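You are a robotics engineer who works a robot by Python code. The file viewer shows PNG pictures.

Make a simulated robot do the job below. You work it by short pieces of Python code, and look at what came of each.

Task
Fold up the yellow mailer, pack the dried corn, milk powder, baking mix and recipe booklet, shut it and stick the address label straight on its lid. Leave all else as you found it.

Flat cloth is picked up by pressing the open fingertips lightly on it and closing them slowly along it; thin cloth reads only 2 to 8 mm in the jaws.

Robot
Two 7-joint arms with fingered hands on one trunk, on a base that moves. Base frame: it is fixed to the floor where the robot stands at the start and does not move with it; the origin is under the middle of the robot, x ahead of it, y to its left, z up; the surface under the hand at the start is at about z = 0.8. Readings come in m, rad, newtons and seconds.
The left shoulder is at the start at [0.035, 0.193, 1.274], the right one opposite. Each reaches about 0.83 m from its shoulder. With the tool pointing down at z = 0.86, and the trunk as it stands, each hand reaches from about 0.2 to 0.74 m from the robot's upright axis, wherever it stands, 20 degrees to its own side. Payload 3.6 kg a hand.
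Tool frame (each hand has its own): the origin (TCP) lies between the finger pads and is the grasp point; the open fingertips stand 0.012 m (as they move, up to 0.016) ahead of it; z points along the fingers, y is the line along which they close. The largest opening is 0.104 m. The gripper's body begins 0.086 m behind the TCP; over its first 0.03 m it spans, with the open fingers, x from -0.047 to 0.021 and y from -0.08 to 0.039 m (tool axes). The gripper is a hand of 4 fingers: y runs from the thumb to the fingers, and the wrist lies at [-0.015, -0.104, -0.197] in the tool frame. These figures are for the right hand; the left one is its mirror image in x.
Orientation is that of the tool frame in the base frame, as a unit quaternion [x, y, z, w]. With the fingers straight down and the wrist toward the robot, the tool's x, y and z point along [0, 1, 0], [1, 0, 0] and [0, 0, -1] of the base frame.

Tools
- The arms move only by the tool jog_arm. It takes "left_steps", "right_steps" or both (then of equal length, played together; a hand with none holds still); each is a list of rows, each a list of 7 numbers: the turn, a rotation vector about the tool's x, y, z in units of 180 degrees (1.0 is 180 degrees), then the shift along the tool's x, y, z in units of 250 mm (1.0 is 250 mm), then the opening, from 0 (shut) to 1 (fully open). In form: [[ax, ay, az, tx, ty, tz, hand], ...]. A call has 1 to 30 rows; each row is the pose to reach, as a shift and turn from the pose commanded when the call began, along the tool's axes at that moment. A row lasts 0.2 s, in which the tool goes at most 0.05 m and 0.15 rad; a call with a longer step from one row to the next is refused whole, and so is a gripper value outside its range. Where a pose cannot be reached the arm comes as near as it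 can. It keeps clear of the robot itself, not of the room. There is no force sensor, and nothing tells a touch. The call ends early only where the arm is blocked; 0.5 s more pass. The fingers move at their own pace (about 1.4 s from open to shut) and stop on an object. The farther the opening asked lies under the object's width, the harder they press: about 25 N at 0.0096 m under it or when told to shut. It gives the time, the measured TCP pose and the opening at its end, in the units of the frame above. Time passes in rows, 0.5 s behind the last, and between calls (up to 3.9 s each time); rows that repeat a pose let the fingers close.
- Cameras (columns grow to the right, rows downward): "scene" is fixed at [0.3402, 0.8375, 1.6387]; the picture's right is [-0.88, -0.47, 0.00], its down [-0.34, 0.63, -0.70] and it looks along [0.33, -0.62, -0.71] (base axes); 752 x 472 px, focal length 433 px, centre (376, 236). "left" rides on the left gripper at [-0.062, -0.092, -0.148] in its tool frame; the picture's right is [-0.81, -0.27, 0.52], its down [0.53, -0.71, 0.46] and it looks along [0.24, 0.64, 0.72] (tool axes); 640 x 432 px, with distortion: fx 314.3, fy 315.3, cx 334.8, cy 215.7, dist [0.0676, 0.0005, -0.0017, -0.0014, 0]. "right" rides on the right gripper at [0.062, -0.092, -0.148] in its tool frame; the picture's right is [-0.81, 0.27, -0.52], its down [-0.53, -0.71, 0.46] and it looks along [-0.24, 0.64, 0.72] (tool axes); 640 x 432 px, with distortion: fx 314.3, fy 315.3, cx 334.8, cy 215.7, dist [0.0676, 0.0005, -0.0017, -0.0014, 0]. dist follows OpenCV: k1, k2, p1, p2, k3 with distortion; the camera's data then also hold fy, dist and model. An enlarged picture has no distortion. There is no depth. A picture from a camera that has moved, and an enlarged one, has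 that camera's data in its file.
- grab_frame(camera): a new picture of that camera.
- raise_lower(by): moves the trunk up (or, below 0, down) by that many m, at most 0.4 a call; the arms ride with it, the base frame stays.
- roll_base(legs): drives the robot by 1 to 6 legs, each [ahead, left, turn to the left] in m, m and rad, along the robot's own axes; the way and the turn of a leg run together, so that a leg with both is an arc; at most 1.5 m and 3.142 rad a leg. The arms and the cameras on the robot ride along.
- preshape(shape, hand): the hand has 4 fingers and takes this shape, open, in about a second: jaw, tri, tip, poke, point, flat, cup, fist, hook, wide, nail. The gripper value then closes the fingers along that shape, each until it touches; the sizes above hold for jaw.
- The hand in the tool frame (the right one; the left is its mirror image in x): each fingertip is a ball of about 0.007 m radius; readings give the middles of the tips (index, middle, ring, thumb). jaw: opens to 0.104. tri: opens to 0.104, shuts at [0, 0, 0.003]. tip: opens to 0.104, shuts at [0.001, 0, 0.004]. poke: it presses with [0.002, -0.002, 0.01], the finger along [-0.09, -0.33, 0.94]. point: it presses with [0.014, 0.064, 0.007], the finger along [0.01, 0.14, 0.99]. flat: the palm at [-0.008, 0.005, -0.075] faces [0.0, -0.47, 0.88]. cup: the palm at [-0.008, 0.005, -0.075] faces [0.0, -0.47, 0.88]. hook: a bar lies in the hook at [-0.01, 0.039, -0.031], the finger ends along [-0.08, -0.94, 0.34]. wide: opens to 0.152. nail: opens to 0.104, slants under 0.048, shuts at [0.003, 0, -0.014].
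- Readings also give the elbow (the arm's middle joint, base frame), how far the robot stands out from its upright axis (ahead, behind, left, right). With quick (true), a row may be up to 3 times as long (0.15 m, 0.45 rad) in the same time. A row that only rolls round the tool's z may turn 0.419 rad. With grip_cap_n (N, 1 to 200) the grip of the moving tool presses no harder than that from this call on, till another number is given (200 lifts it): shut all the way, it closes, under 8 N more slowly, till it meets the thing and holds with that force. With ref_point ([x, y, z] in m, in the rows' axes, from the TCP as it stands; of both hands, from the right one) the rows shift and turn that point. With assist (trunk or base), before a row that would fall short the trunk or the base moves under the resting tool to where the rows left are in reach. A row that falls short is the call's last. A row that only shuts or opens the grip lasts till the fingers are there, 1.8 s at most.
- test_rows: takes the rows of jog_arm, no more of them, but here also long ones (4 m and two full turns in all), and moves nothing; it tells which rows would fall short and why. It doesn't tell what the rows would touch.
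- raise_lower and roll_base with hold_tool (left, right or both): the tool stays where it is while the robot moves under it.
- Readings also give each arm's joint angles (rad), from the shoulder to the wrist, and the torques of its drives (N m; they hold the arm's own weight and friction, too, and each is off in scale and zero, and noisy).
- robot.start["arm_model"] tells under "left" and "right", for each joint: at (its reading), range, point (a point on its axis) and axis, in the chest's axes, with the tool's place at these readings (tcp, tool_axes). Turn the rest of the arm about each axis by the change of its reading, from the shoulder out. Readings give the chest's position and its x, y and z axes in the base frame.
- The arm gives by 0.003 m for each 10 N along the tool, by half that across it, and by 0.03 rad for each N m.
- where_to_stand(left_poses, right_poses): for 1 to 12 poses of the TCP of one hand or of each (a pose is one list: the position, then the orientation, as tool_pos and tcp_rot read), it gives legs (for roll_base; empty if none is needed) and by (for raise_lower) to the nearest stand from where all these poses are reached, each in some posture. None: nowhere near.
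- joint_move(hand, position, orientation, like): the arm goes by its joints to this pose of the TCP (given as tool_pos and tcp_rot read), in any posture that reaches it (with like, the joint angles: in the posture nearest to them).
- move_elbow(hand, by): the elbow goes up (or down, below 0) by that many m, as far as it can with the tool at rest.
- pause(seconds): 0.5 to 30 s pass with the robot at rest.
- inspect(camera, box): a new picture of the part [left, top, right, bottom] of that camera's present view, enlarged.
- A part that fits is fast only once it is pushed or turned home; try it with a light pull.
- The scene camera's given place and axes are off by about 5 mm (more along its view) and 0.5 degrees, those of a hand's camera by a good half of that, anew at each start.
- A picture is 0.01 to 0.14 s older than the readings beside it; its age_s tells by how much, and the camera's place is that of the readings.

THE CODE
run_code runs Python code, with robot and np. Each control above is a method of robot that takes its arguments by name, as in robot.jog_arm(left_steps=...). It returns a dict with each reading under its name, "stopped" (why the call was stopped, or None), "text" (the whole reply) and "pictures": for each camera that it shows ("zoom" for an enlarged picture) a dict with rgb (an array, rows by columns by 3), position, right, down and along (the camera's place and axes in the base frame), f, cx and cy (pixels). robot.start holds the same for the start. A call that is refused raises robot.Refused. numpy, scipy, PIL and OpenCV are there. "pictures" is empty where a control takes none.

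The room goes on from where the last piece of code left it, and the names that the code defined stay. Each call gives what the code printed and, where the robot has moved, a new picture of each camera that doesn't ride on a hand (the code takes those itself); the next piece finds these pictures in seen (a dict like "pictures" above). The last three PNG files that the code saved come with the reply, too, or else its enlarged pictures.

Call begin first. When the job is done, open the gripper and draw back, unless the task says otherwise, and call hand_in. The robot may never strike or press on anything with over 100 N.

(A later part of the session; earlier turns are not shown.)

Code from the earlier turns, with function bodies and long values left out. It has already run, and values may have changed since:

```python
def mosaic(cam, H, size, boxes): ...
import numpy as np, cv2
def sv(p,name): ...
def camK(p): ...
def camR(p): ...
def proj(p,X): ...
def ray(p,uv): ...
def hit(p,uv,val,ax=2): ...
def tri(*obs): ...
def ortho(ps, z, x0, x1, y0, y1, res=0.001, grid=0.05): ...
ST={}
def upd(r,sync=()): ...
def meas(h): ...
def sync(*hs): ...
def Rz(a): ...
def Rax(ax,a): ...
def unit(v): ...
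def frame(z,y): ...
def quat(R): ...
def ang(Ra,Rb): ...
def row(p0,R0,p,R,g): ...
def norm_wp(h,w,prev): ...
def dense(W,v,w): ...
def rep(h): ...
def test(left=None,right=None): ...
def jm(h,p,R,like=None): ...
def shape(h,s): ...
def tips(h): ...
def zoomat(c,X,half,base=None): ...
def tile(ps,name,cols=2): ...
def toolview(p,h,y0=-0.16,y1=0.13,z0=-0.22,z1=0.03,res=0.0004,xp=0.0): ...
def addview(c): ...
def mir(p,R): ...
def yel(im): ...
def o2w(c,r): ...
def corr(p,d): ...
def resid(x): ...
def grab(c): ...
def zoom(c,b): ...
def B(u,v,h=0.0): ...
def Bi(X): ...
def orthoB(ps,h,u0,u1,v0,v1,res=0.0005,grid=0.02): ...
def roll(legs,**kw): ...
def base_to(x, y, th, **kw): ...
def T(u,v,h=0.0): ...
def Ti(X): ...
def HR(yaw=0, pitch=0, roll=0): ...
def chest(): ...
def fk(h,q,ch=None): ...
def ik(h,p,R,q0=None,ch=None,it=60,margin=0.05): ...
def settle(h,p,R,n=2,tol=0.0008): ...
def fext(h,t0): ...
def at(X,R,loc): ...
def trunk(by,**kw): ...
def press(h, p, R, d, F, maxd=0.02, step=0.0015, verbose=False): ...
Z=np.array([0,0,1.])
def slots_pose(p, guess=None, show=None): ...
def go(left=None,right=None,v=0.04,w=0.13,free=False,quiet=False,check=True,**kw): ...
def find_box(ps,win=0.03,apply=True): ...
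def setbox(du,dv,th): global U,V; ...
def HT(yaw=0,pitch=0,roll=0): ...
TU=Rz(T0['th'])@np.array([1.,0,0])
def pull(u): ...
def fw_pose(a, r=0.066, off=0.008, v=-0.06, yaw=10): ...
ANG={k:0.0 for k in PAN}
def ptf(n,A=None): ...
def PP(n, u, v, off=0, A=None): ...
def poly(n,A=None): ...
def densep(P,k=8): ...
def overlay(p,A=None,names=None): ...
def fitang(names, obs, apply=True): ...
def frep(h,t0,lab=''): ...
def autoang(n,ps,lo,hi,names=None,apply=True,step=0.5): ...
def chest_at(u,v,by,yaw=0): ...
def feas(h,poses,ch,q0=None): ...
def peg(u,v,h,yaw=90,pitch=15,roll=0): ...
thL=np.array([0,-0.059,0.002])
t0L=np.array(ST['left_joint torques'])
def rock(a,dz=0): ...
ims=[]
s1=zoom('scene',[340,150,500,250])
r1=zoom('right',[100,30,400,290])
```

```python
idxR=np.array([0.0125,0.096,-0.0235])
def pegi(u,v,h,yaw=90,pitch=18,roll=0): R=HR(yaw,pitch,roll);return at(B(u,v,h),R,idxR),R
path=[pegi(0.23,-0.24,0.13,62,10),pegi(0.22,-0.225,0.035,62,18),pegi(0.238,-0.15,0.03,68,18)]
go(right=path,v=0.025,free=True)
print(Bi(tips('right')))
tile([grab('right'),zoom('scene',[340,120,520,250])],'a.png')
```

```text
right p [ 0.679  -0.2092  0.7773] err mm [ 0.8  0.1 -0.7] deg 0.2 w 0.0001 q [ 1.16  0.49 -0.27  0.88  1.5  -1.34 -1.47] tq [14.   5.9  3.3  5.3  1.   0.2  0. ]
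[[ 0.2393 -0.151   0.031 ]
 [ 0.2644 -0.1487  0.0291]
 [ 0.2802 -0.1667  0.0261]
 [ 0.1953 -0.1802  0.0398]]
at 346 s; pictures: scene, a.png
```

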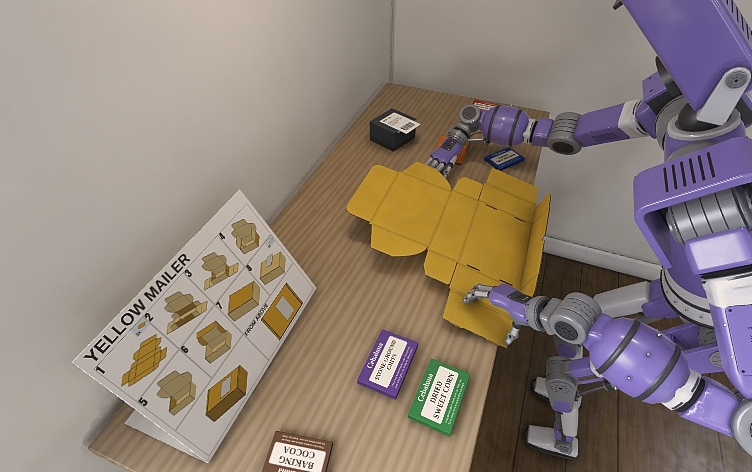

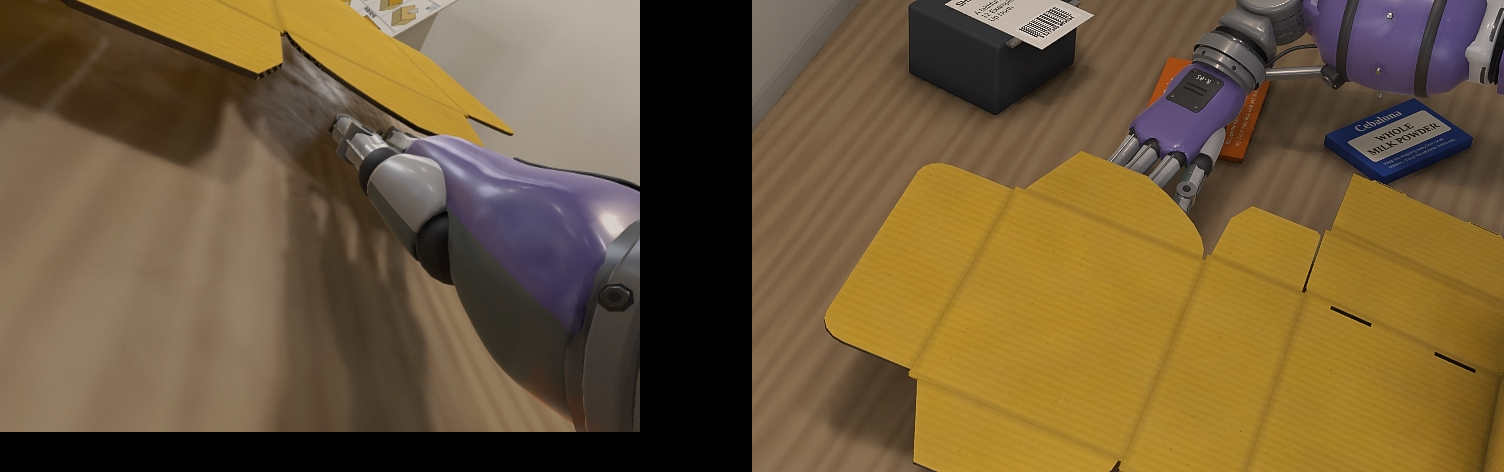

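```python
go(right=[pegi(0.238,-0.148,0.018,68,17)],v=0.01,quiet=True)
go(left=[rock(15,0.002),rock(10,-0.001),rock(0,-0.001)],w=0.03,v=0.002,quiet=True)
p,R=rock(0,-0.03);go(left=[(p,R)],v=0.01,free=True)
RLf=HR(-85)
go(left=[(B(0.03,0.2,0.06),HR(-70)),(B(0.0,0.03,0.06),RLf),(B(-0.01,0.03,0.03),RLf)],free=True)
find_box([grab('left')])
tile([overlay(grab('left')),overlay(zoom('scene',[330,160,570,350]))],'a.png')
```

```text
left p [0.3768 0.2305 0.8418] err mm [-1.9 -1.  -1.7] deg 0.4 w 0.1038 q [-0.02  0.91  0.25  2.42  0.98 -1.13 -0.08] tq [2.2 8.1 5.8 3.5 0.3 0.5 0. ]
left p [0.4171 0.022  0.8305] err mm [-0.5  0.9  0.5] deg 0.4 w 0.1038 q [ 0.87  0.59 -0.69  2.18  1.07 -1.42 -0.46] tq [7.2 2.3 6.  3.9 0.6 0.5 0. ]
slots not found 1
at 356 s; pictures: scene, a.png
```

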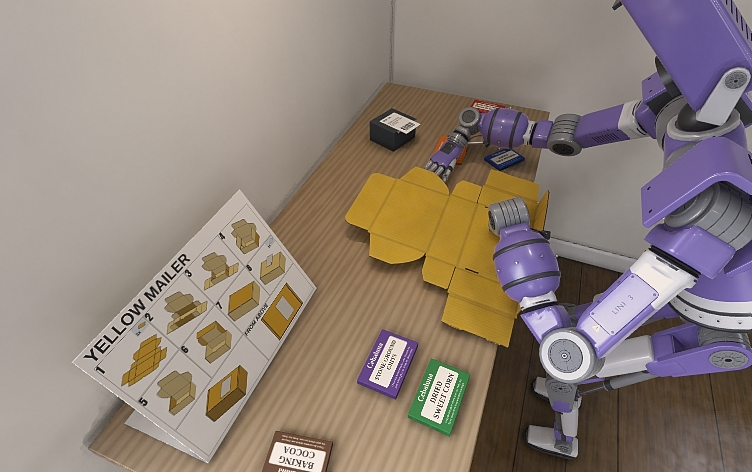

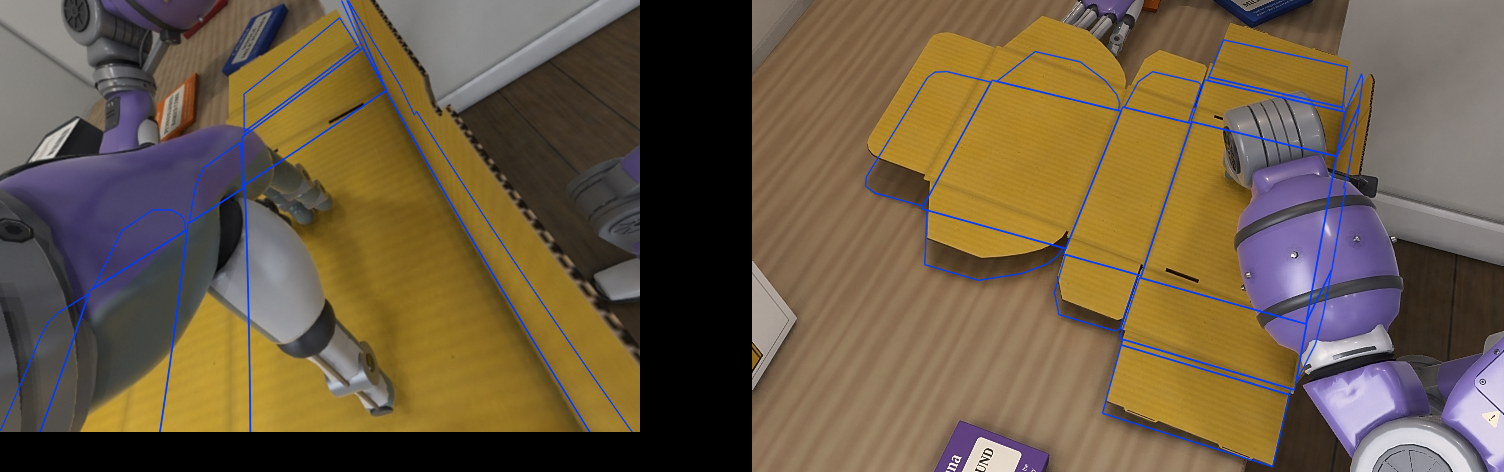

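```python
p=B(-0.01,0.03,0.028);settle('left',p,RLf);press('left',p,RLf,-Z,20,step=0.003,maxd=0.03)
s1=zoom('scene',[400,170,570,330]);l1=grab('left')
find_box([l1,s1])
tile([overlay(l1),overlay(s1)],'a.png')
```

```text
left press s 0.0270 f [-1.5  6.6 26.4] lag 10.1 tips [[-9.8, -28.1, 9.2], [7.2, -28.5, 10.1], [24.6, -26.0, 12.9], [-13.8, 88.7, 8.6]]
box: n 2 shift mm [-0.7  0.6] turn -0.24 res 0.8 -> table frame [-164.     0.7    0. ] 0.48
at 366 s; pictures: scene, a.png
```

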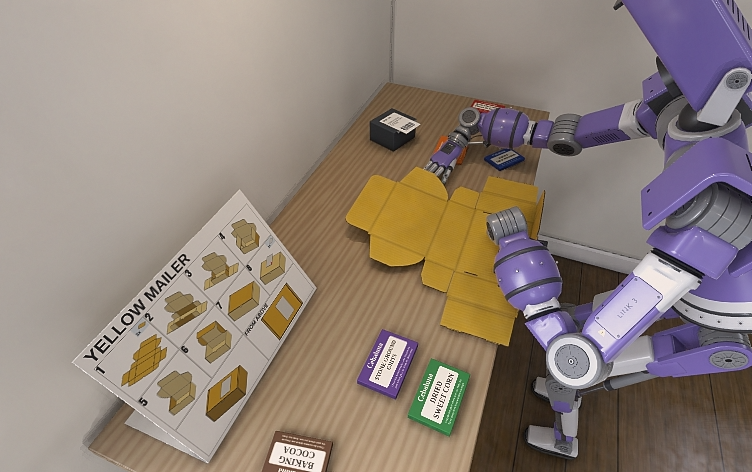

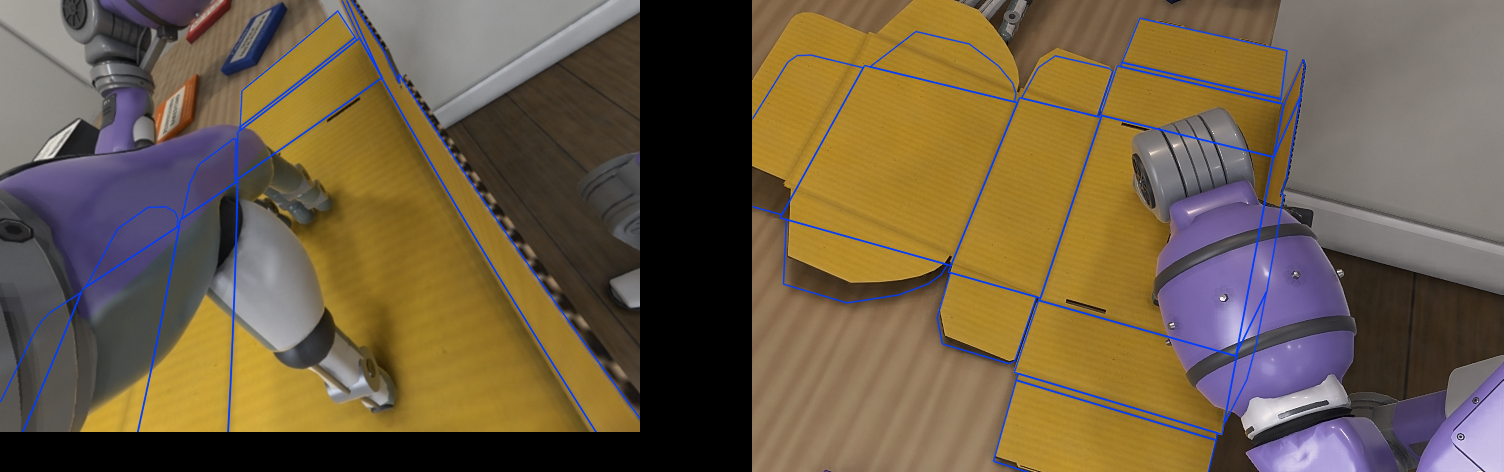

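```python
def swing(psi,rho=0.158,v=-0.146):
    A=np.radians(psi);return pegi(0.0815+rho*np.cos(A),v,rho*np.sin(A),np.interp(psi,[7,35,90,145],[68,88,92,92]),np.interp(psi,[7,100,145],[17,17,8]))
t0=np.array(ST['right_joint torques'])
test(right=[swing(a) for a in range(15,150,10)])
for a in (15,30,45,60):
    go(right=[swing(a-7.5),swing(a)],v=0.012,quiet=True);frep('right',t0,a)
s1=zoom('scene',[370,110,570,310]);l1=grab('left');r1=grab('right')
autoang('back',[s1,r1],10,70,['eBL','eBR']);autoang('lid',[s1],-10,50,['lid','dustL','tuck']);autoang('dustR',[s1,r1],-10,60)
tile([overlay(s1),overlay(r1),overlay(l1)],'a.png')
```

```text
every row is in reach
right fingertips at the last pose, as now bent (base frame): [[0.402, -0.156, 0.89], [0.422, -0.143, 0.887], [0.445, -0.149, 0.887], [0.379, -0.202, 0.908]]
15 F [-0.3  0.8 -0.5] err [-1.2  0.5  0.1] tips [[234.0, -146.0, 42.0], [193.0, -179.0, 52.0]]
30 F [ 0.9 -2.1 -1.8] err [-3.   0.6 -0.7] tips [[217.0, -145.0, 78.0], [183.0, -186.0, 89.0]]
45 F [ 0.7 -2.1 -0.6] err [-0.6 -1.9 -0.9] tips [[193.0, -148.0, 112.0], [163.0, -190.0, 122.0]]
60 F [ 0.3  0.5 -0.1] err [-1.   0.2 -1.5] tips [[161.0, -147.0, 135.0], [131.0, -189.0, 146.0]]
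back angle 55.0 contrast 3.70
lid angle 7.0 contrast 3.84
dustR angle 25.0 contrast 3.12
at 378 s; pictures: scene, a.png
```

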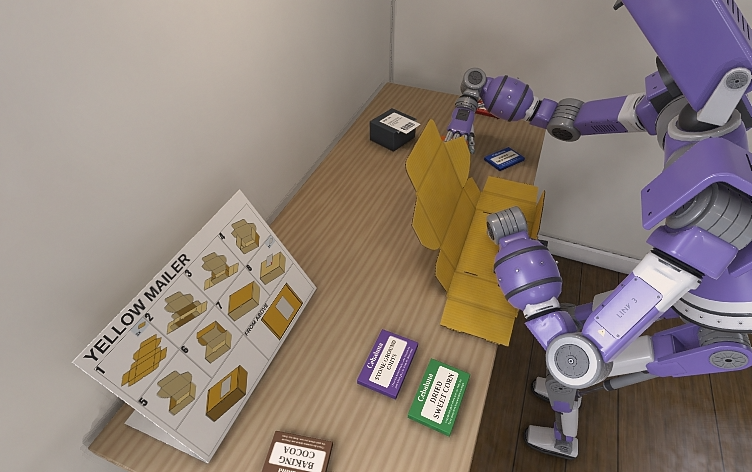

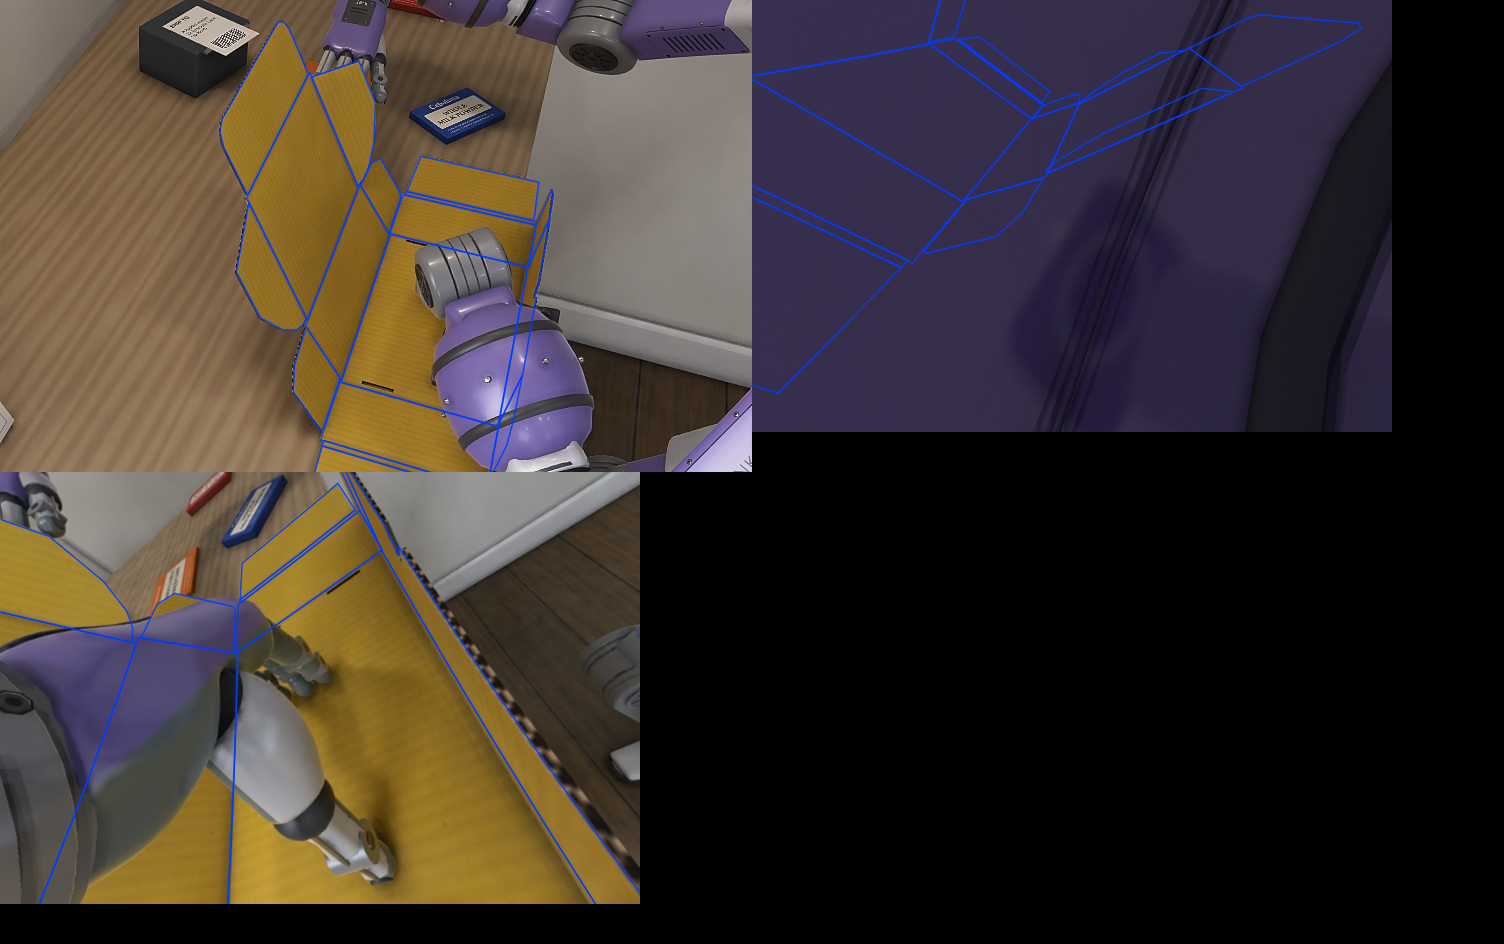

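```python
for a in (75,90,100):
    go(right=[swing(a-7.5),swing(a)],v=0.012,quiet=True);frep('right',t0,a)
rep('right')
s1=zoom('scene',[390,90,600,310]);l1=grab('left')
autoang('back',[s1],70,110,['back','eBL','eBR']);autoang('lid',[s1],-10,50,['lid','dustL','tuck']);autoang('dustR',[s1,l1],-10,60)
tile([overlay(s1),overlay(l1)],'a.png')
```

```text
75 F [-0.   0.3 -0. ] err [-2.2  2.5 -1.3] tips [[122.0, -142.0, 151.0], [92.0, -187.0, 162.0]]
90 F [-0.8  1.6  1.5] err [-1.2  1.3  0.2] tips [[82.0, -144.0, 160.0], [53.0, -189.0, 169.0]]
100 F [-1.1  2.7  0.3] err [-1.6  2.1 -1.2] tips [[54.0, -144.0, 154.0], [26.0, -189.0, 165.0]]
right p [ 0.5271 -0.2248  0.9039] err mm [-1.8  1.8 -1.2] deg 0.6 w 0.0958 q [ 0.9   0.76 -0.13  1.66  1.75 -1.7  -1.18] tq [10.6  9.   4.5  3.8  1.2  0.1  0. ]
back angle 93.5 contrast 2.26
lid angle 1.5 contrast 2.79
dustR angle 2.0 contrast 1.72
at 387 s; pictures: scene, a.png
```

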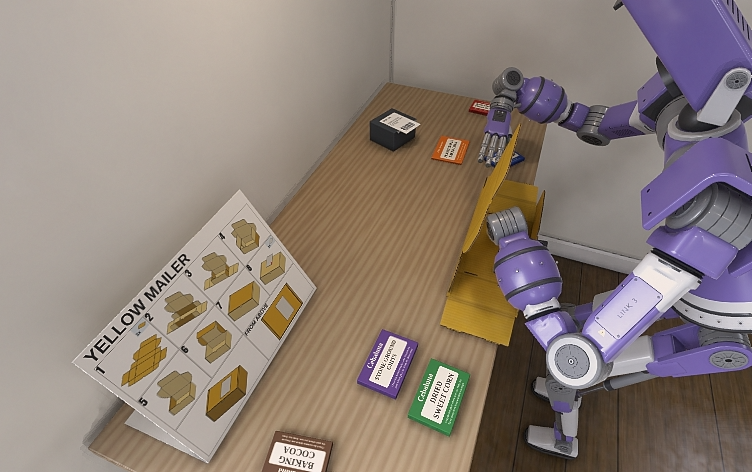

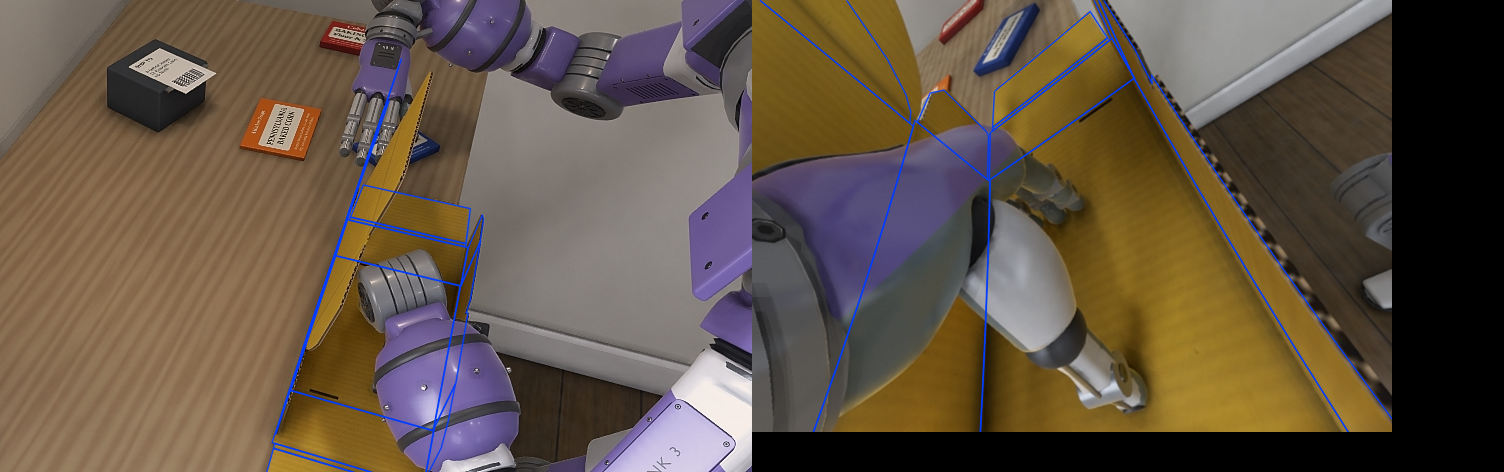

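```python
go(right=[swing(a) for a in (90,80,70,60,50,40)],v=0.015,quiet=True)
s1=zoom('scene',[370,110,570,310])
ANG['dustR']=0
autoang('back',[s1],20,80,['back','eBL','eBR']);autoang('lid',[s1],-20,30,['lid','dustL','tuck']);autoang('dustR',[s1],-10,60)
a1=overlay(s1)
go(left=[(B(-0.01,0.03,0.05),RLf)],free=True,quiet=True)
RL=HR(-30,0)
X=B(-0.045,0.283,0.0)
go(left=[(B(0.01,0.2,0.05),HR(-70)),(at(X+Z*0.04,RL,thL),RL)],free=True)
p=at(X+Z*0.018,RL,thL);settle('left',p,RL);press('left',p,RL,-Z,22,step=0.003,maxd=0.024)
tile([a1,overlay(grab('left'))],'a.png')
```

```text
back angle 56.0 contrast 3.21
lid angle -3.5 contrast 4.53
dustR angle 10.5 contrast 2.14
left p [0.4058 0.2453 0.8414] err mm [ 1.2 -0.  -0.6] deg 0.5 w 0.0988 q [ 0.09  1.01  0.14  2.35  0.95 -1.07  0.08] tq [3.3 8.7 6.3 3.5 0.1 0.4 0.1]
left press s 0.0210 f [-4.1  5.3 29. ] lag 12.5 tips [[53.9, 218.8, 10.2], [61.7, 233.7, 9.6], [71.7, 248.2, 14.2], [-46.1, 283.9, 7.7]]
at 405 s; pictures: scene, a.png
```

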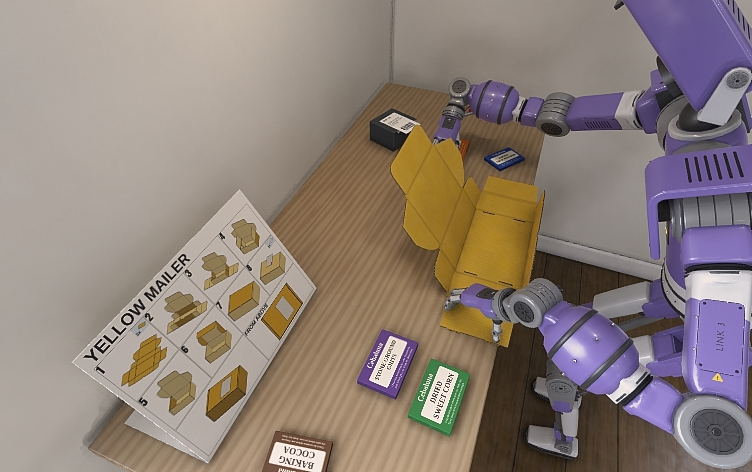

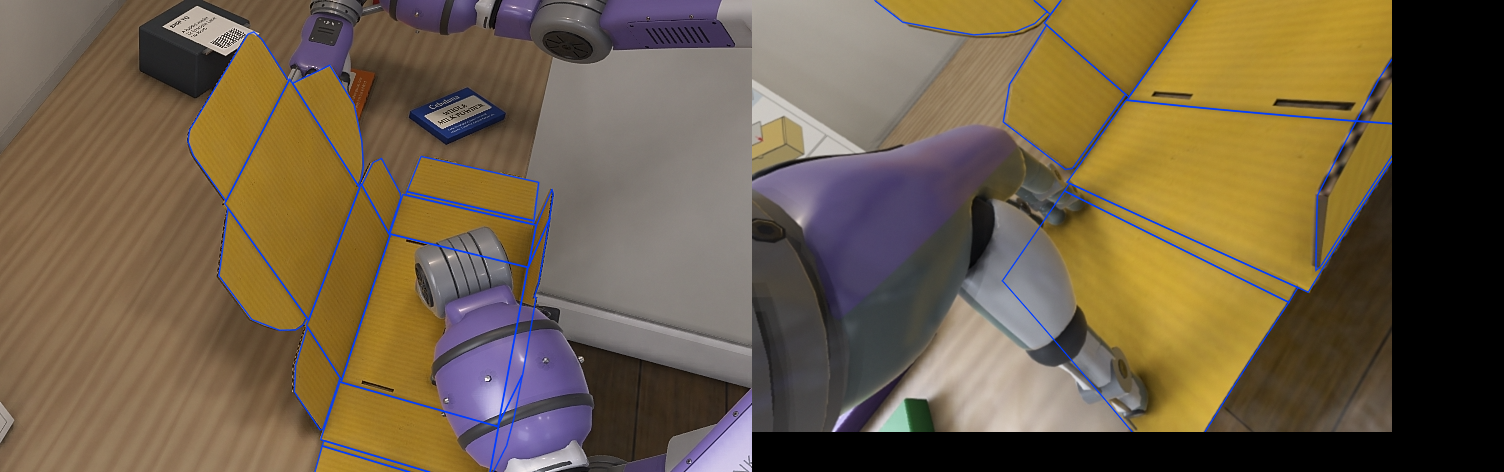

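```python
go(right=[swing(a) for a in (50,60,70,80,90,100,110,120,127)],v=0.012,quiet=True)
s1=zoom('scene',[420,90,630,330]);l1=grab('left')
find_box([l1])
autoang('back',[s1,l1],100,135,['eBL']);autoang('lid',[s1,l1],-10,50,['lid','dustL','tuck']);autoang('dustR',[s1],-10,60)
tile([overlay(s1),overlay(l1)],'a.png')
```

```text
slots not found 1
back angle 123.0 contrast 1.94
lid angle 6.0 contrast 5.33
dustR angle 26.5 contrast 4.65
at 414 s; pictures: scene, a.png
```

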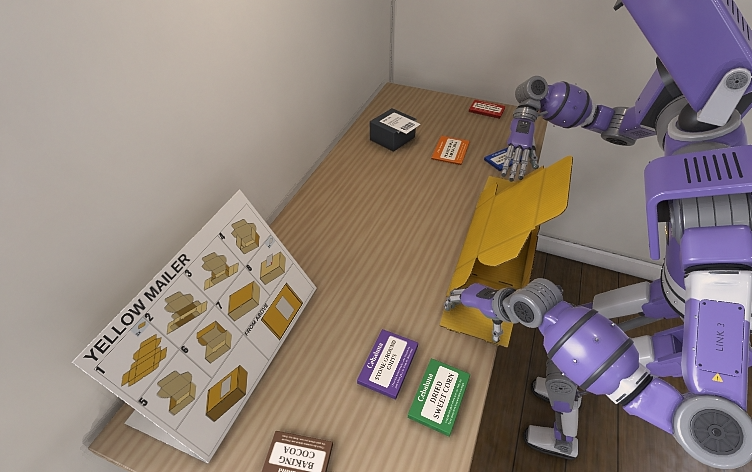

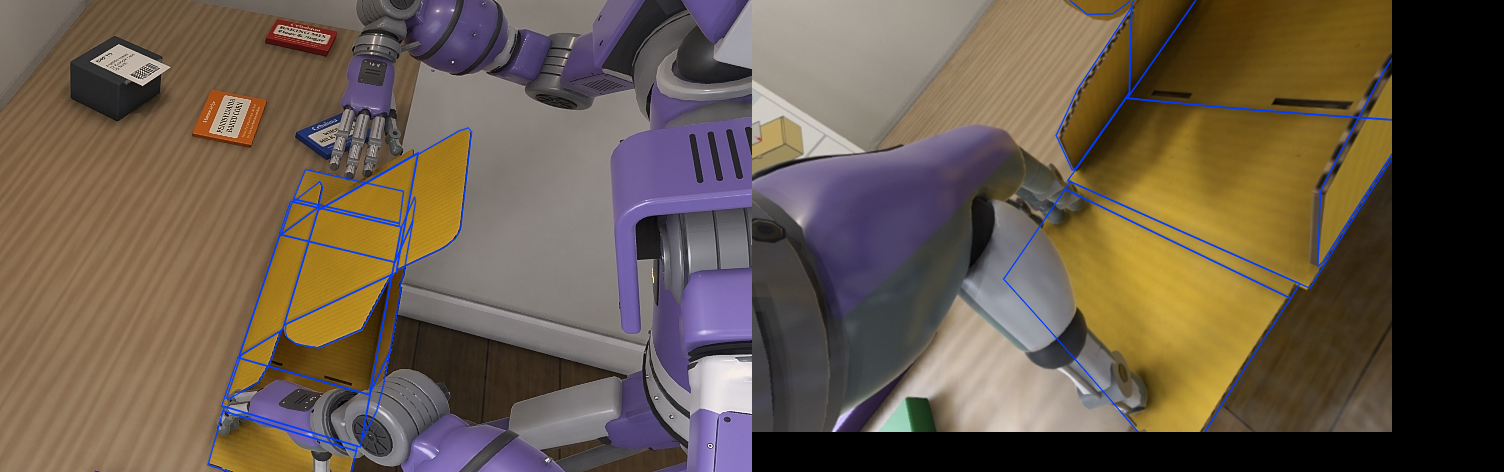

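```python
go(right=[swing(131),swing(131)],v=0.012,quiet=True)
l1=grab('left');s1=zoom('scene',[420,90,630,330]);autoang('back',[s1,l1],110,140,['eBL'])
go(right=[swing(a) for a in (120,110,100,90,80,70)],v=0.012,quiet=True)
s1=zoom('scene',[390,90,600,330]);l1=grab('left')
autoang('back',[l1],70,100,['eBL']);autoang('lid',[s1,l1],-10,20,['lid','dustL','tuck']);autoang('dustR',[s1],-10,60)
tile([overlay(s1),overlay(l1)],'a.png')
```

```text
back angle 126.0 contrast 1.86
back angle 99.5 contrast 1.75
lid angle 5.0 contrast 2.39
dustR angle 9.0 contrast 5.05
at 426 s; pictures: scene, a.png
```

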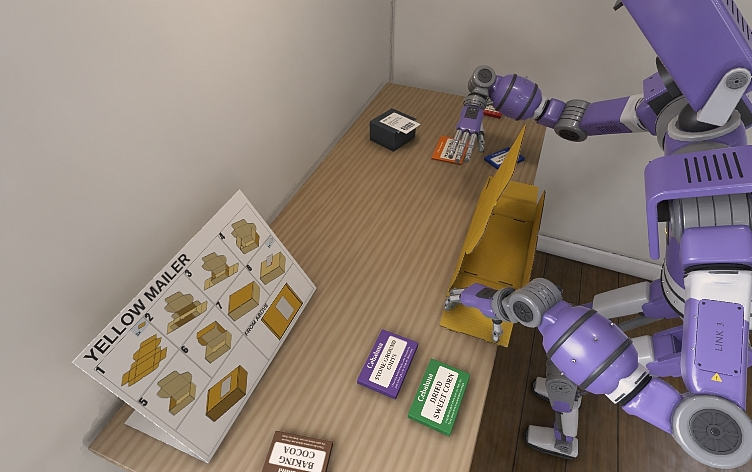

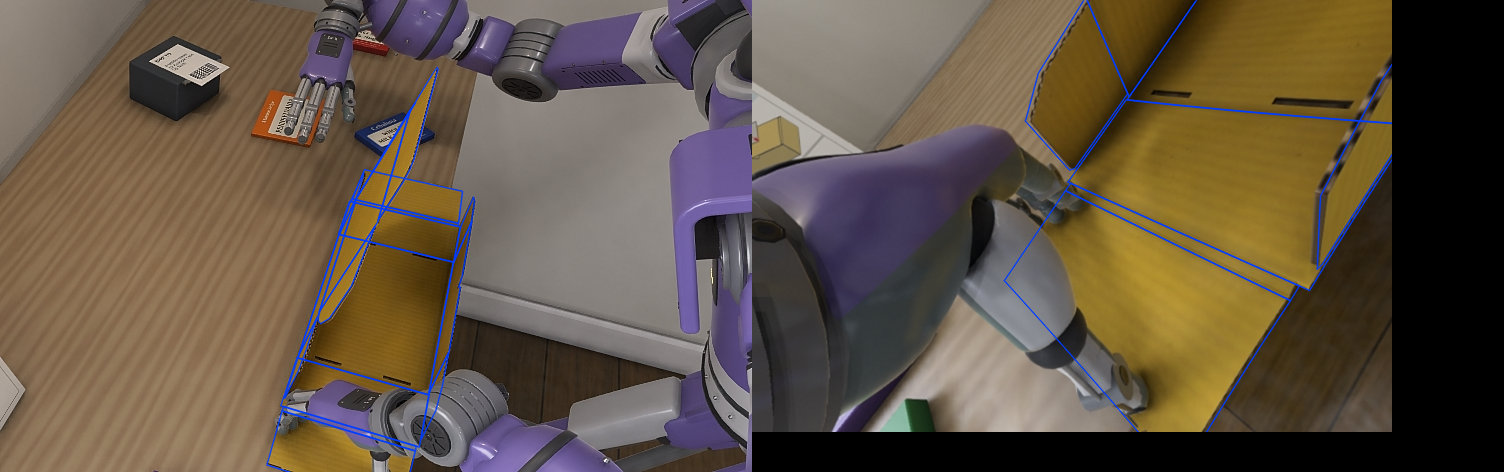

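```python
ringR=np.array([-0.0324,0.095,-0.0215])
def back_push(psi,rho=0.19,v=-0.162,yaw=88):
    A=np.radians(psi);R=HR(yaw,15);return at(B(0.0815+rho*np.cos(A),v,rho*np.sin(A)),R,ringR),R
def meas_back(lo=70,hi=105,show=True):
    s1=zoom('scene',[390,90,600,330]);l1=grab('left')
    autoang('back',[l1],lo,hi,['eBL']);autoang('lid',[s1,l1],-15,15,['lid','dustL','tuck']);autoang('dustR',[s1],-25,30)
    if show: tile([overlay(s1),overlay(l1)],'a.png')
meas_back(show=False)
go(right=[swing(75,v=-0.225),back_push(90,v=-0.23),back_push(118,v=-0.23),back_push(118)],v=0.02,free=True)
go(right=[back_push(a) for a in (110,100,90,80,70,64)],v=0.012,quiet=True)
meas_back(50,90,False)
go(right=[back_push(a) for a in (70,80,90,100,110)],v=0.015,quiet=True)
meas_back()
```

```text
back angle 103.0 contrast 2.99
lid angle -0.5 contrast 2.69
dustR angle 6.5 contrast 4.07
right p [ 0.4177 -0.2552  0.9207] err mm [-1.6  2.2 -1.7] deg 0.2 w 0.0 q [ 0.32  0.99  0.26  2.11  1.92 -1.51 -1.1 ] tq [ 5.  10.9  5.5  2.8  0.9  0.4  0.1]
back angle 78.5 contrast 1.42
lid angle 10.0 contrast 1.67
dustR angle -8.0 contrast 2.49
back angle 78.5 contrast 1.51
lid angle 12.5 contrast 1.96
dustR angle -2.0 contrast 2.16
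at 448 s; pictures: scene, a.png
```

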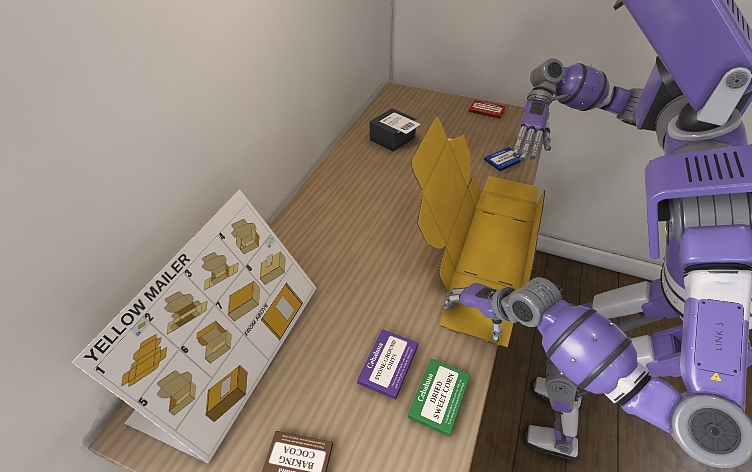

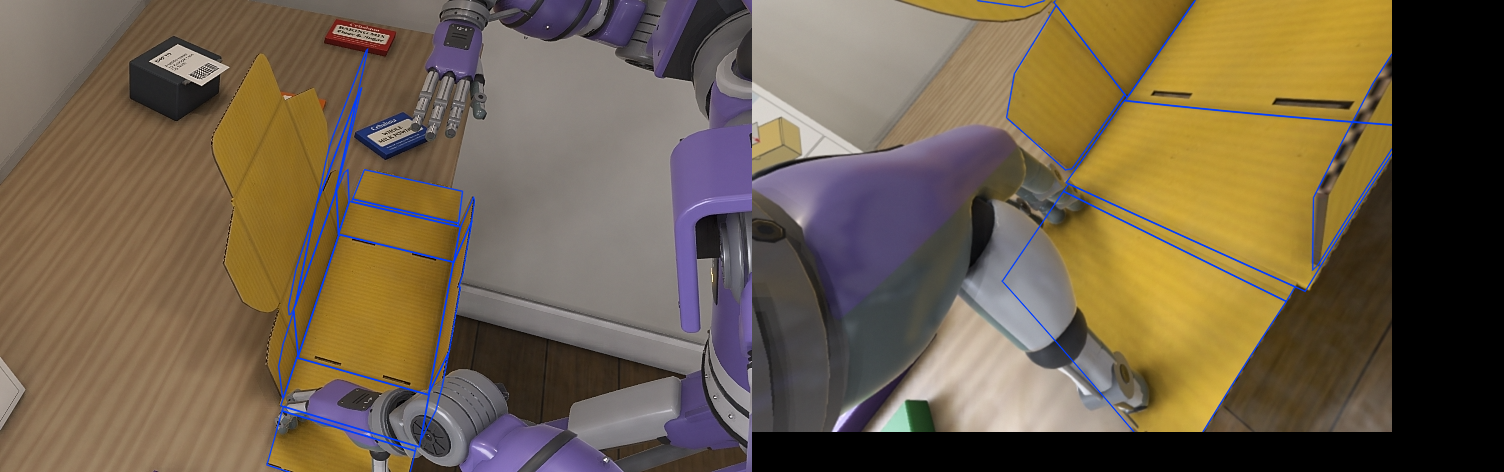

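```python
def autoall(ps,spec,rounds=2):
    for _ in range(rounds):
        for n,rg,names in spec: autoang(n,ps,ANG[n]-rg,ANG[n]+rg,names)
s1=zoom('scene',[380,100,590,330]);l1=grab('left')
ANG.update(back=70,lid=-3,dustR=-3)
autoang('back',[s1,l1],55,85,['eBL','eBR']);autoang('lid',[s1],-25,15,['dustL','tuck']);autoang('dustR',[s1],-30,30)
tile([overlay(s1),overlay(l1)],'a.png')
```

```text
back angle 66.0 contrast 1.34
lid angle -3.0 contrast 3.96
dustR angle 10.5 contrast 2.49
at 450 s; pictures: a.png
```

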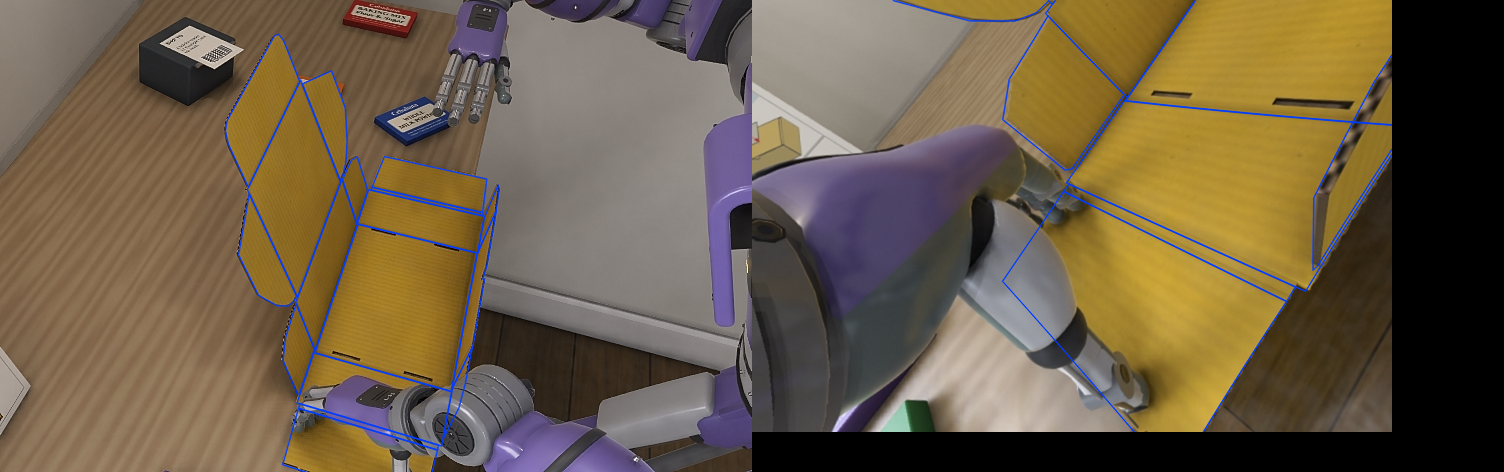

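```python
go(right=[back_push(110,v=-0.235),back_push(80,v=-0.235),swing(50,v=-0.225),swing(50,v=-0.14)],v=0.02,free=True)
def try_back(psi):
    go(right=[swing(a,v=-0.14) for a in list(np.arange(70,psi,10))+[psi,psi]],v=0.012,quiet=True)
    l1=grab('left');s1=zoom('scene',[390,90,600,330]);autoang('back',[l1],psi-15,psi+3,['eBL'])
    go(right=[swing(a,v=-0.14) for a in np.arange(psi-8,60,-8)],v=0.012,quiet=True)
    return l1
l0=try_back(95)
s1=zoom('scene',[390,90,600,330]);l1=grab('left')
ANG.update(lid=0)
autoang('back',[s1,l1],65,100,['eBL','dustL','tuck']);autoang('lid',[s1],-15,15,['dustL','tuck']);autoang('dustR',[s1],-20,30)
tile([overlay(s1),overlay(l1)],'a.png')
```

```text
right p [ 0.6507 -0.206   0.8723] err mm [-1.2 -0.5  1.8] deg 0.2 w 0.0 q [ 1.35  0.56 -0.41  0.95  1.62 -1.67 -1.49] tq [15.1  6.4  4.1  4.   1.   0.1  0. ]
back angle 97.5 contrast 1.22
back angle 81.0 contrast 2.13
lid angle 0.0 contrast 2.76
dustR angle 15.5 contrast 2.90
at 467 s; pictures: scene, a.png
```

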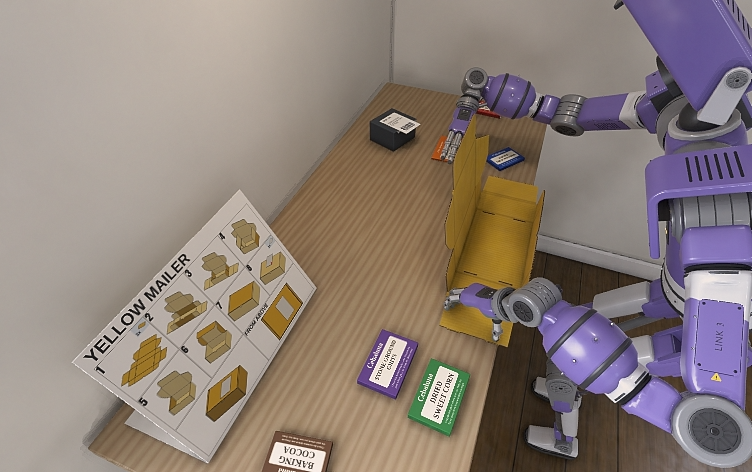

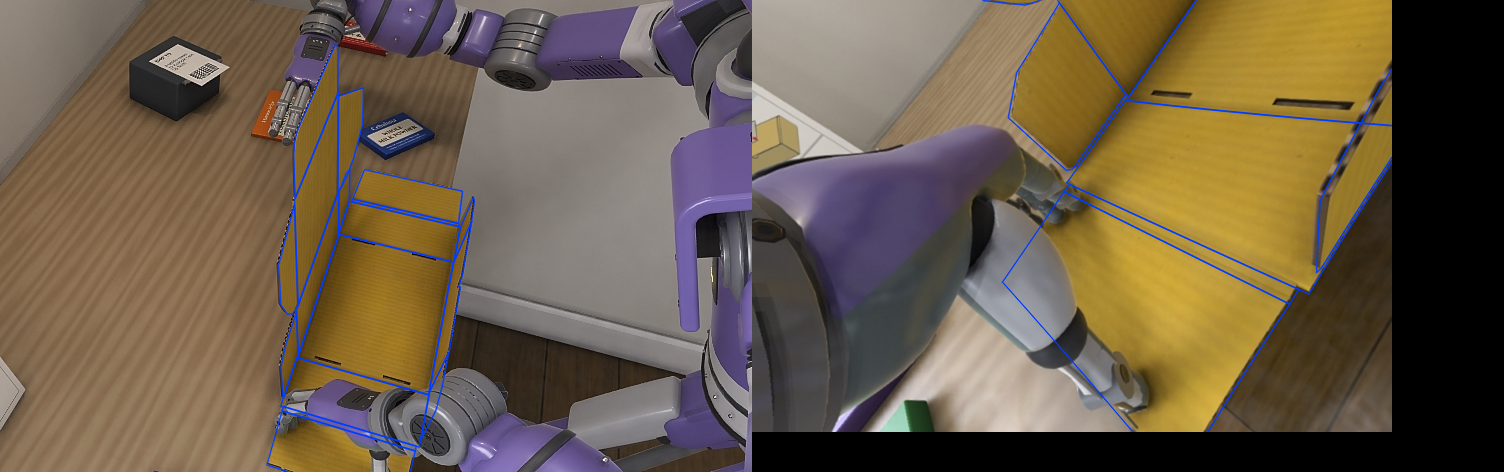

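```python
def mb(show=True,lo=70,hi=105):
    s1=zoom('scene',[390,90,600,330]);l1=grab('left');ANG.update(lid=0)
    autoang('back',[s1,l1],lo,hi,['eBL','dustL','tuck']);autoang('lid',[s1],-8,8,['dustL','tuck']);autoang('dustR',[s1],-20,30);autoang('front',[s1,l1],70,100,['front','eFL','eFR'])
    if show: tile([overlay(s1),overlay(l1)],'a.png')
mb(False);upd(robot.pause(seconds=15));mb(False)
try_back(104);mb()
```

```text
back angle 81.0 contrast 2.09
lid angle 0.0 contrast 2.61
dustR angle 15.5 contrast 2.91
front angle 88.0 contrast 1.76
back angle 81.0 contrast 2.08
lid angle 0.0 contrast 2.61
dustR angle 15.5 contrast 2.87
front angle 88.0 contrast 1.76
back angle 106.5 contrast 2.12
back angle 81.0 contrast 2.05
lid angle 0.0 contrast 2.55
dustR angle 16.0 contrast 3.04
front angle 88.0 contrast 1.69
at 499 s; pictures: scene, a.png
```

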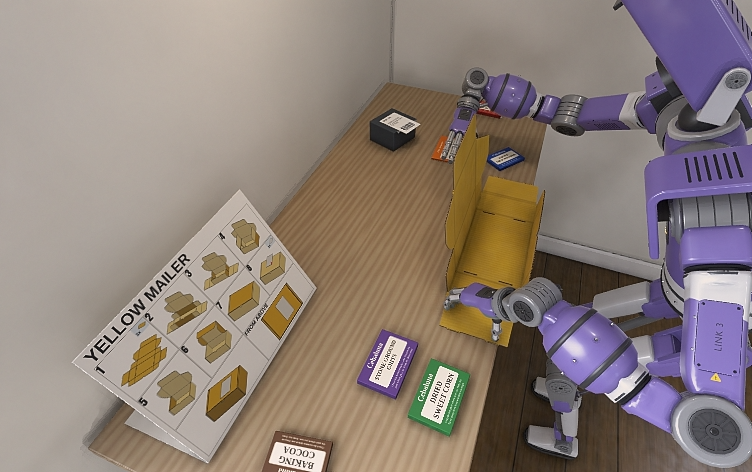

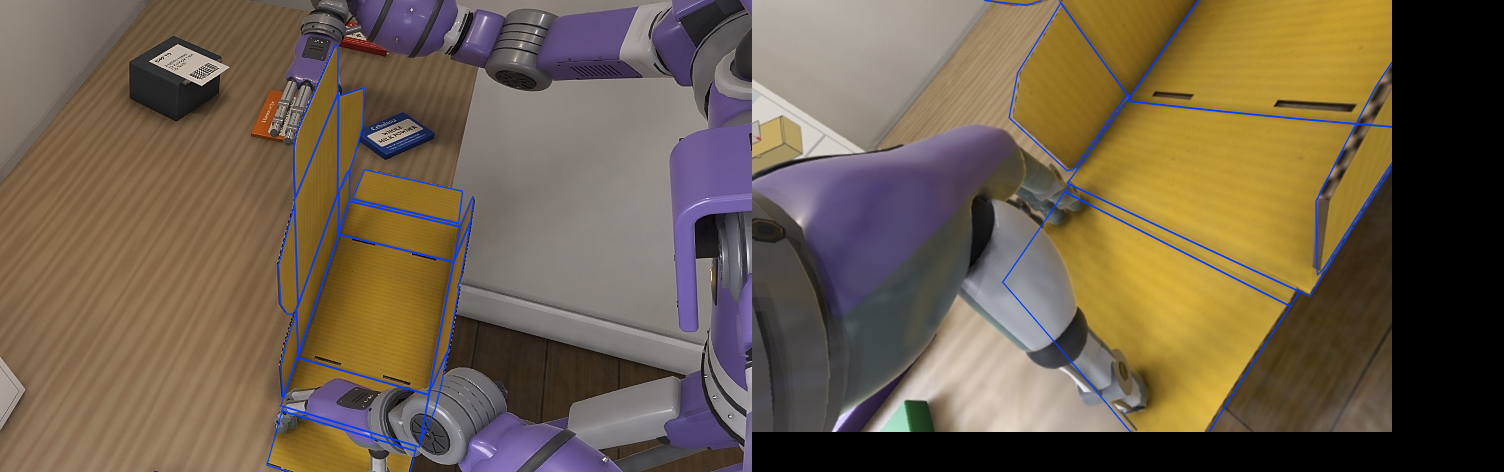

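```python
try_back(117);mb()
```

```text
back angle 117.5 contrast 1.91
back angle 95.0 contrast 1.70
lid angle 0.0 contrast 2.21
dustR angle 1.0 contrast 1.72
front angle 87.5 contrast 1.68
at 512 s; pictures: scene, a.png
```

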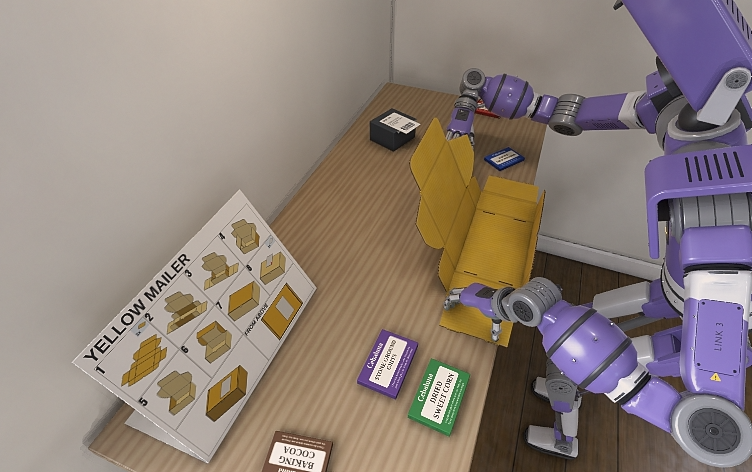

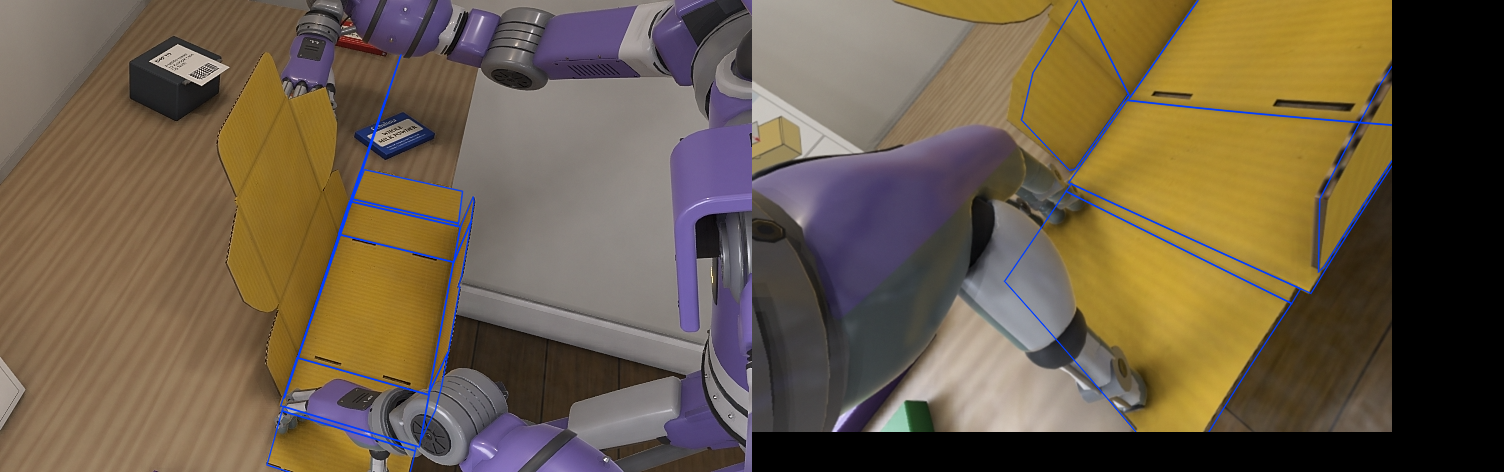

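```python
print(Bi(tips('right')))
sv(zoom('scene',[430,105,500,175]),'a.png')
```

```text
[[ 0.1581 -0.142   0.1398]
 [ 0.1822 -0.1316  0.1376]
 [ 0.2029 -0.1413  0.1387]
 [ 0.1289 -0.1871  0.1486]]
at 514 s; pictures: a.png
```

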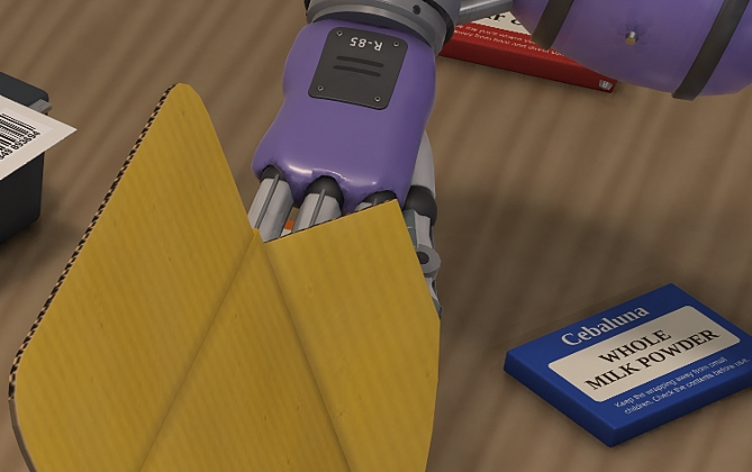

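```python
def mb2(show=True,lo=30,hi=110):
    s1=zoom('scene',[380,90,600,330]);l1=grab('left');ANG.update(lid=-2)
    autoang('back',[s1],lo,hi,['eBL','dustL','tuck']);autoang('lid',[s1],-12,8,['dustL','tuck']);autoang('dustR',[s1],-20,40)
    if show: tile([overlay(s1),overlay(l1)],'a.png')
mb2(False)
go(right=[swing(a,v=-0.146) for a in (55,48,42)],v=0.012,quiet=True)
mb2()
```

```text
back angle 64.5 contrast 3.75
lid angle -2.0 contrast 3.88
dustR angle 22.0 contrast 2.98
back angle 66.0 contrast 3.69
lid angle -1.5 contrast 3.80
dustR angle 12.5 contrast 2.74
at 522 s; pictures: scene, a.png
```

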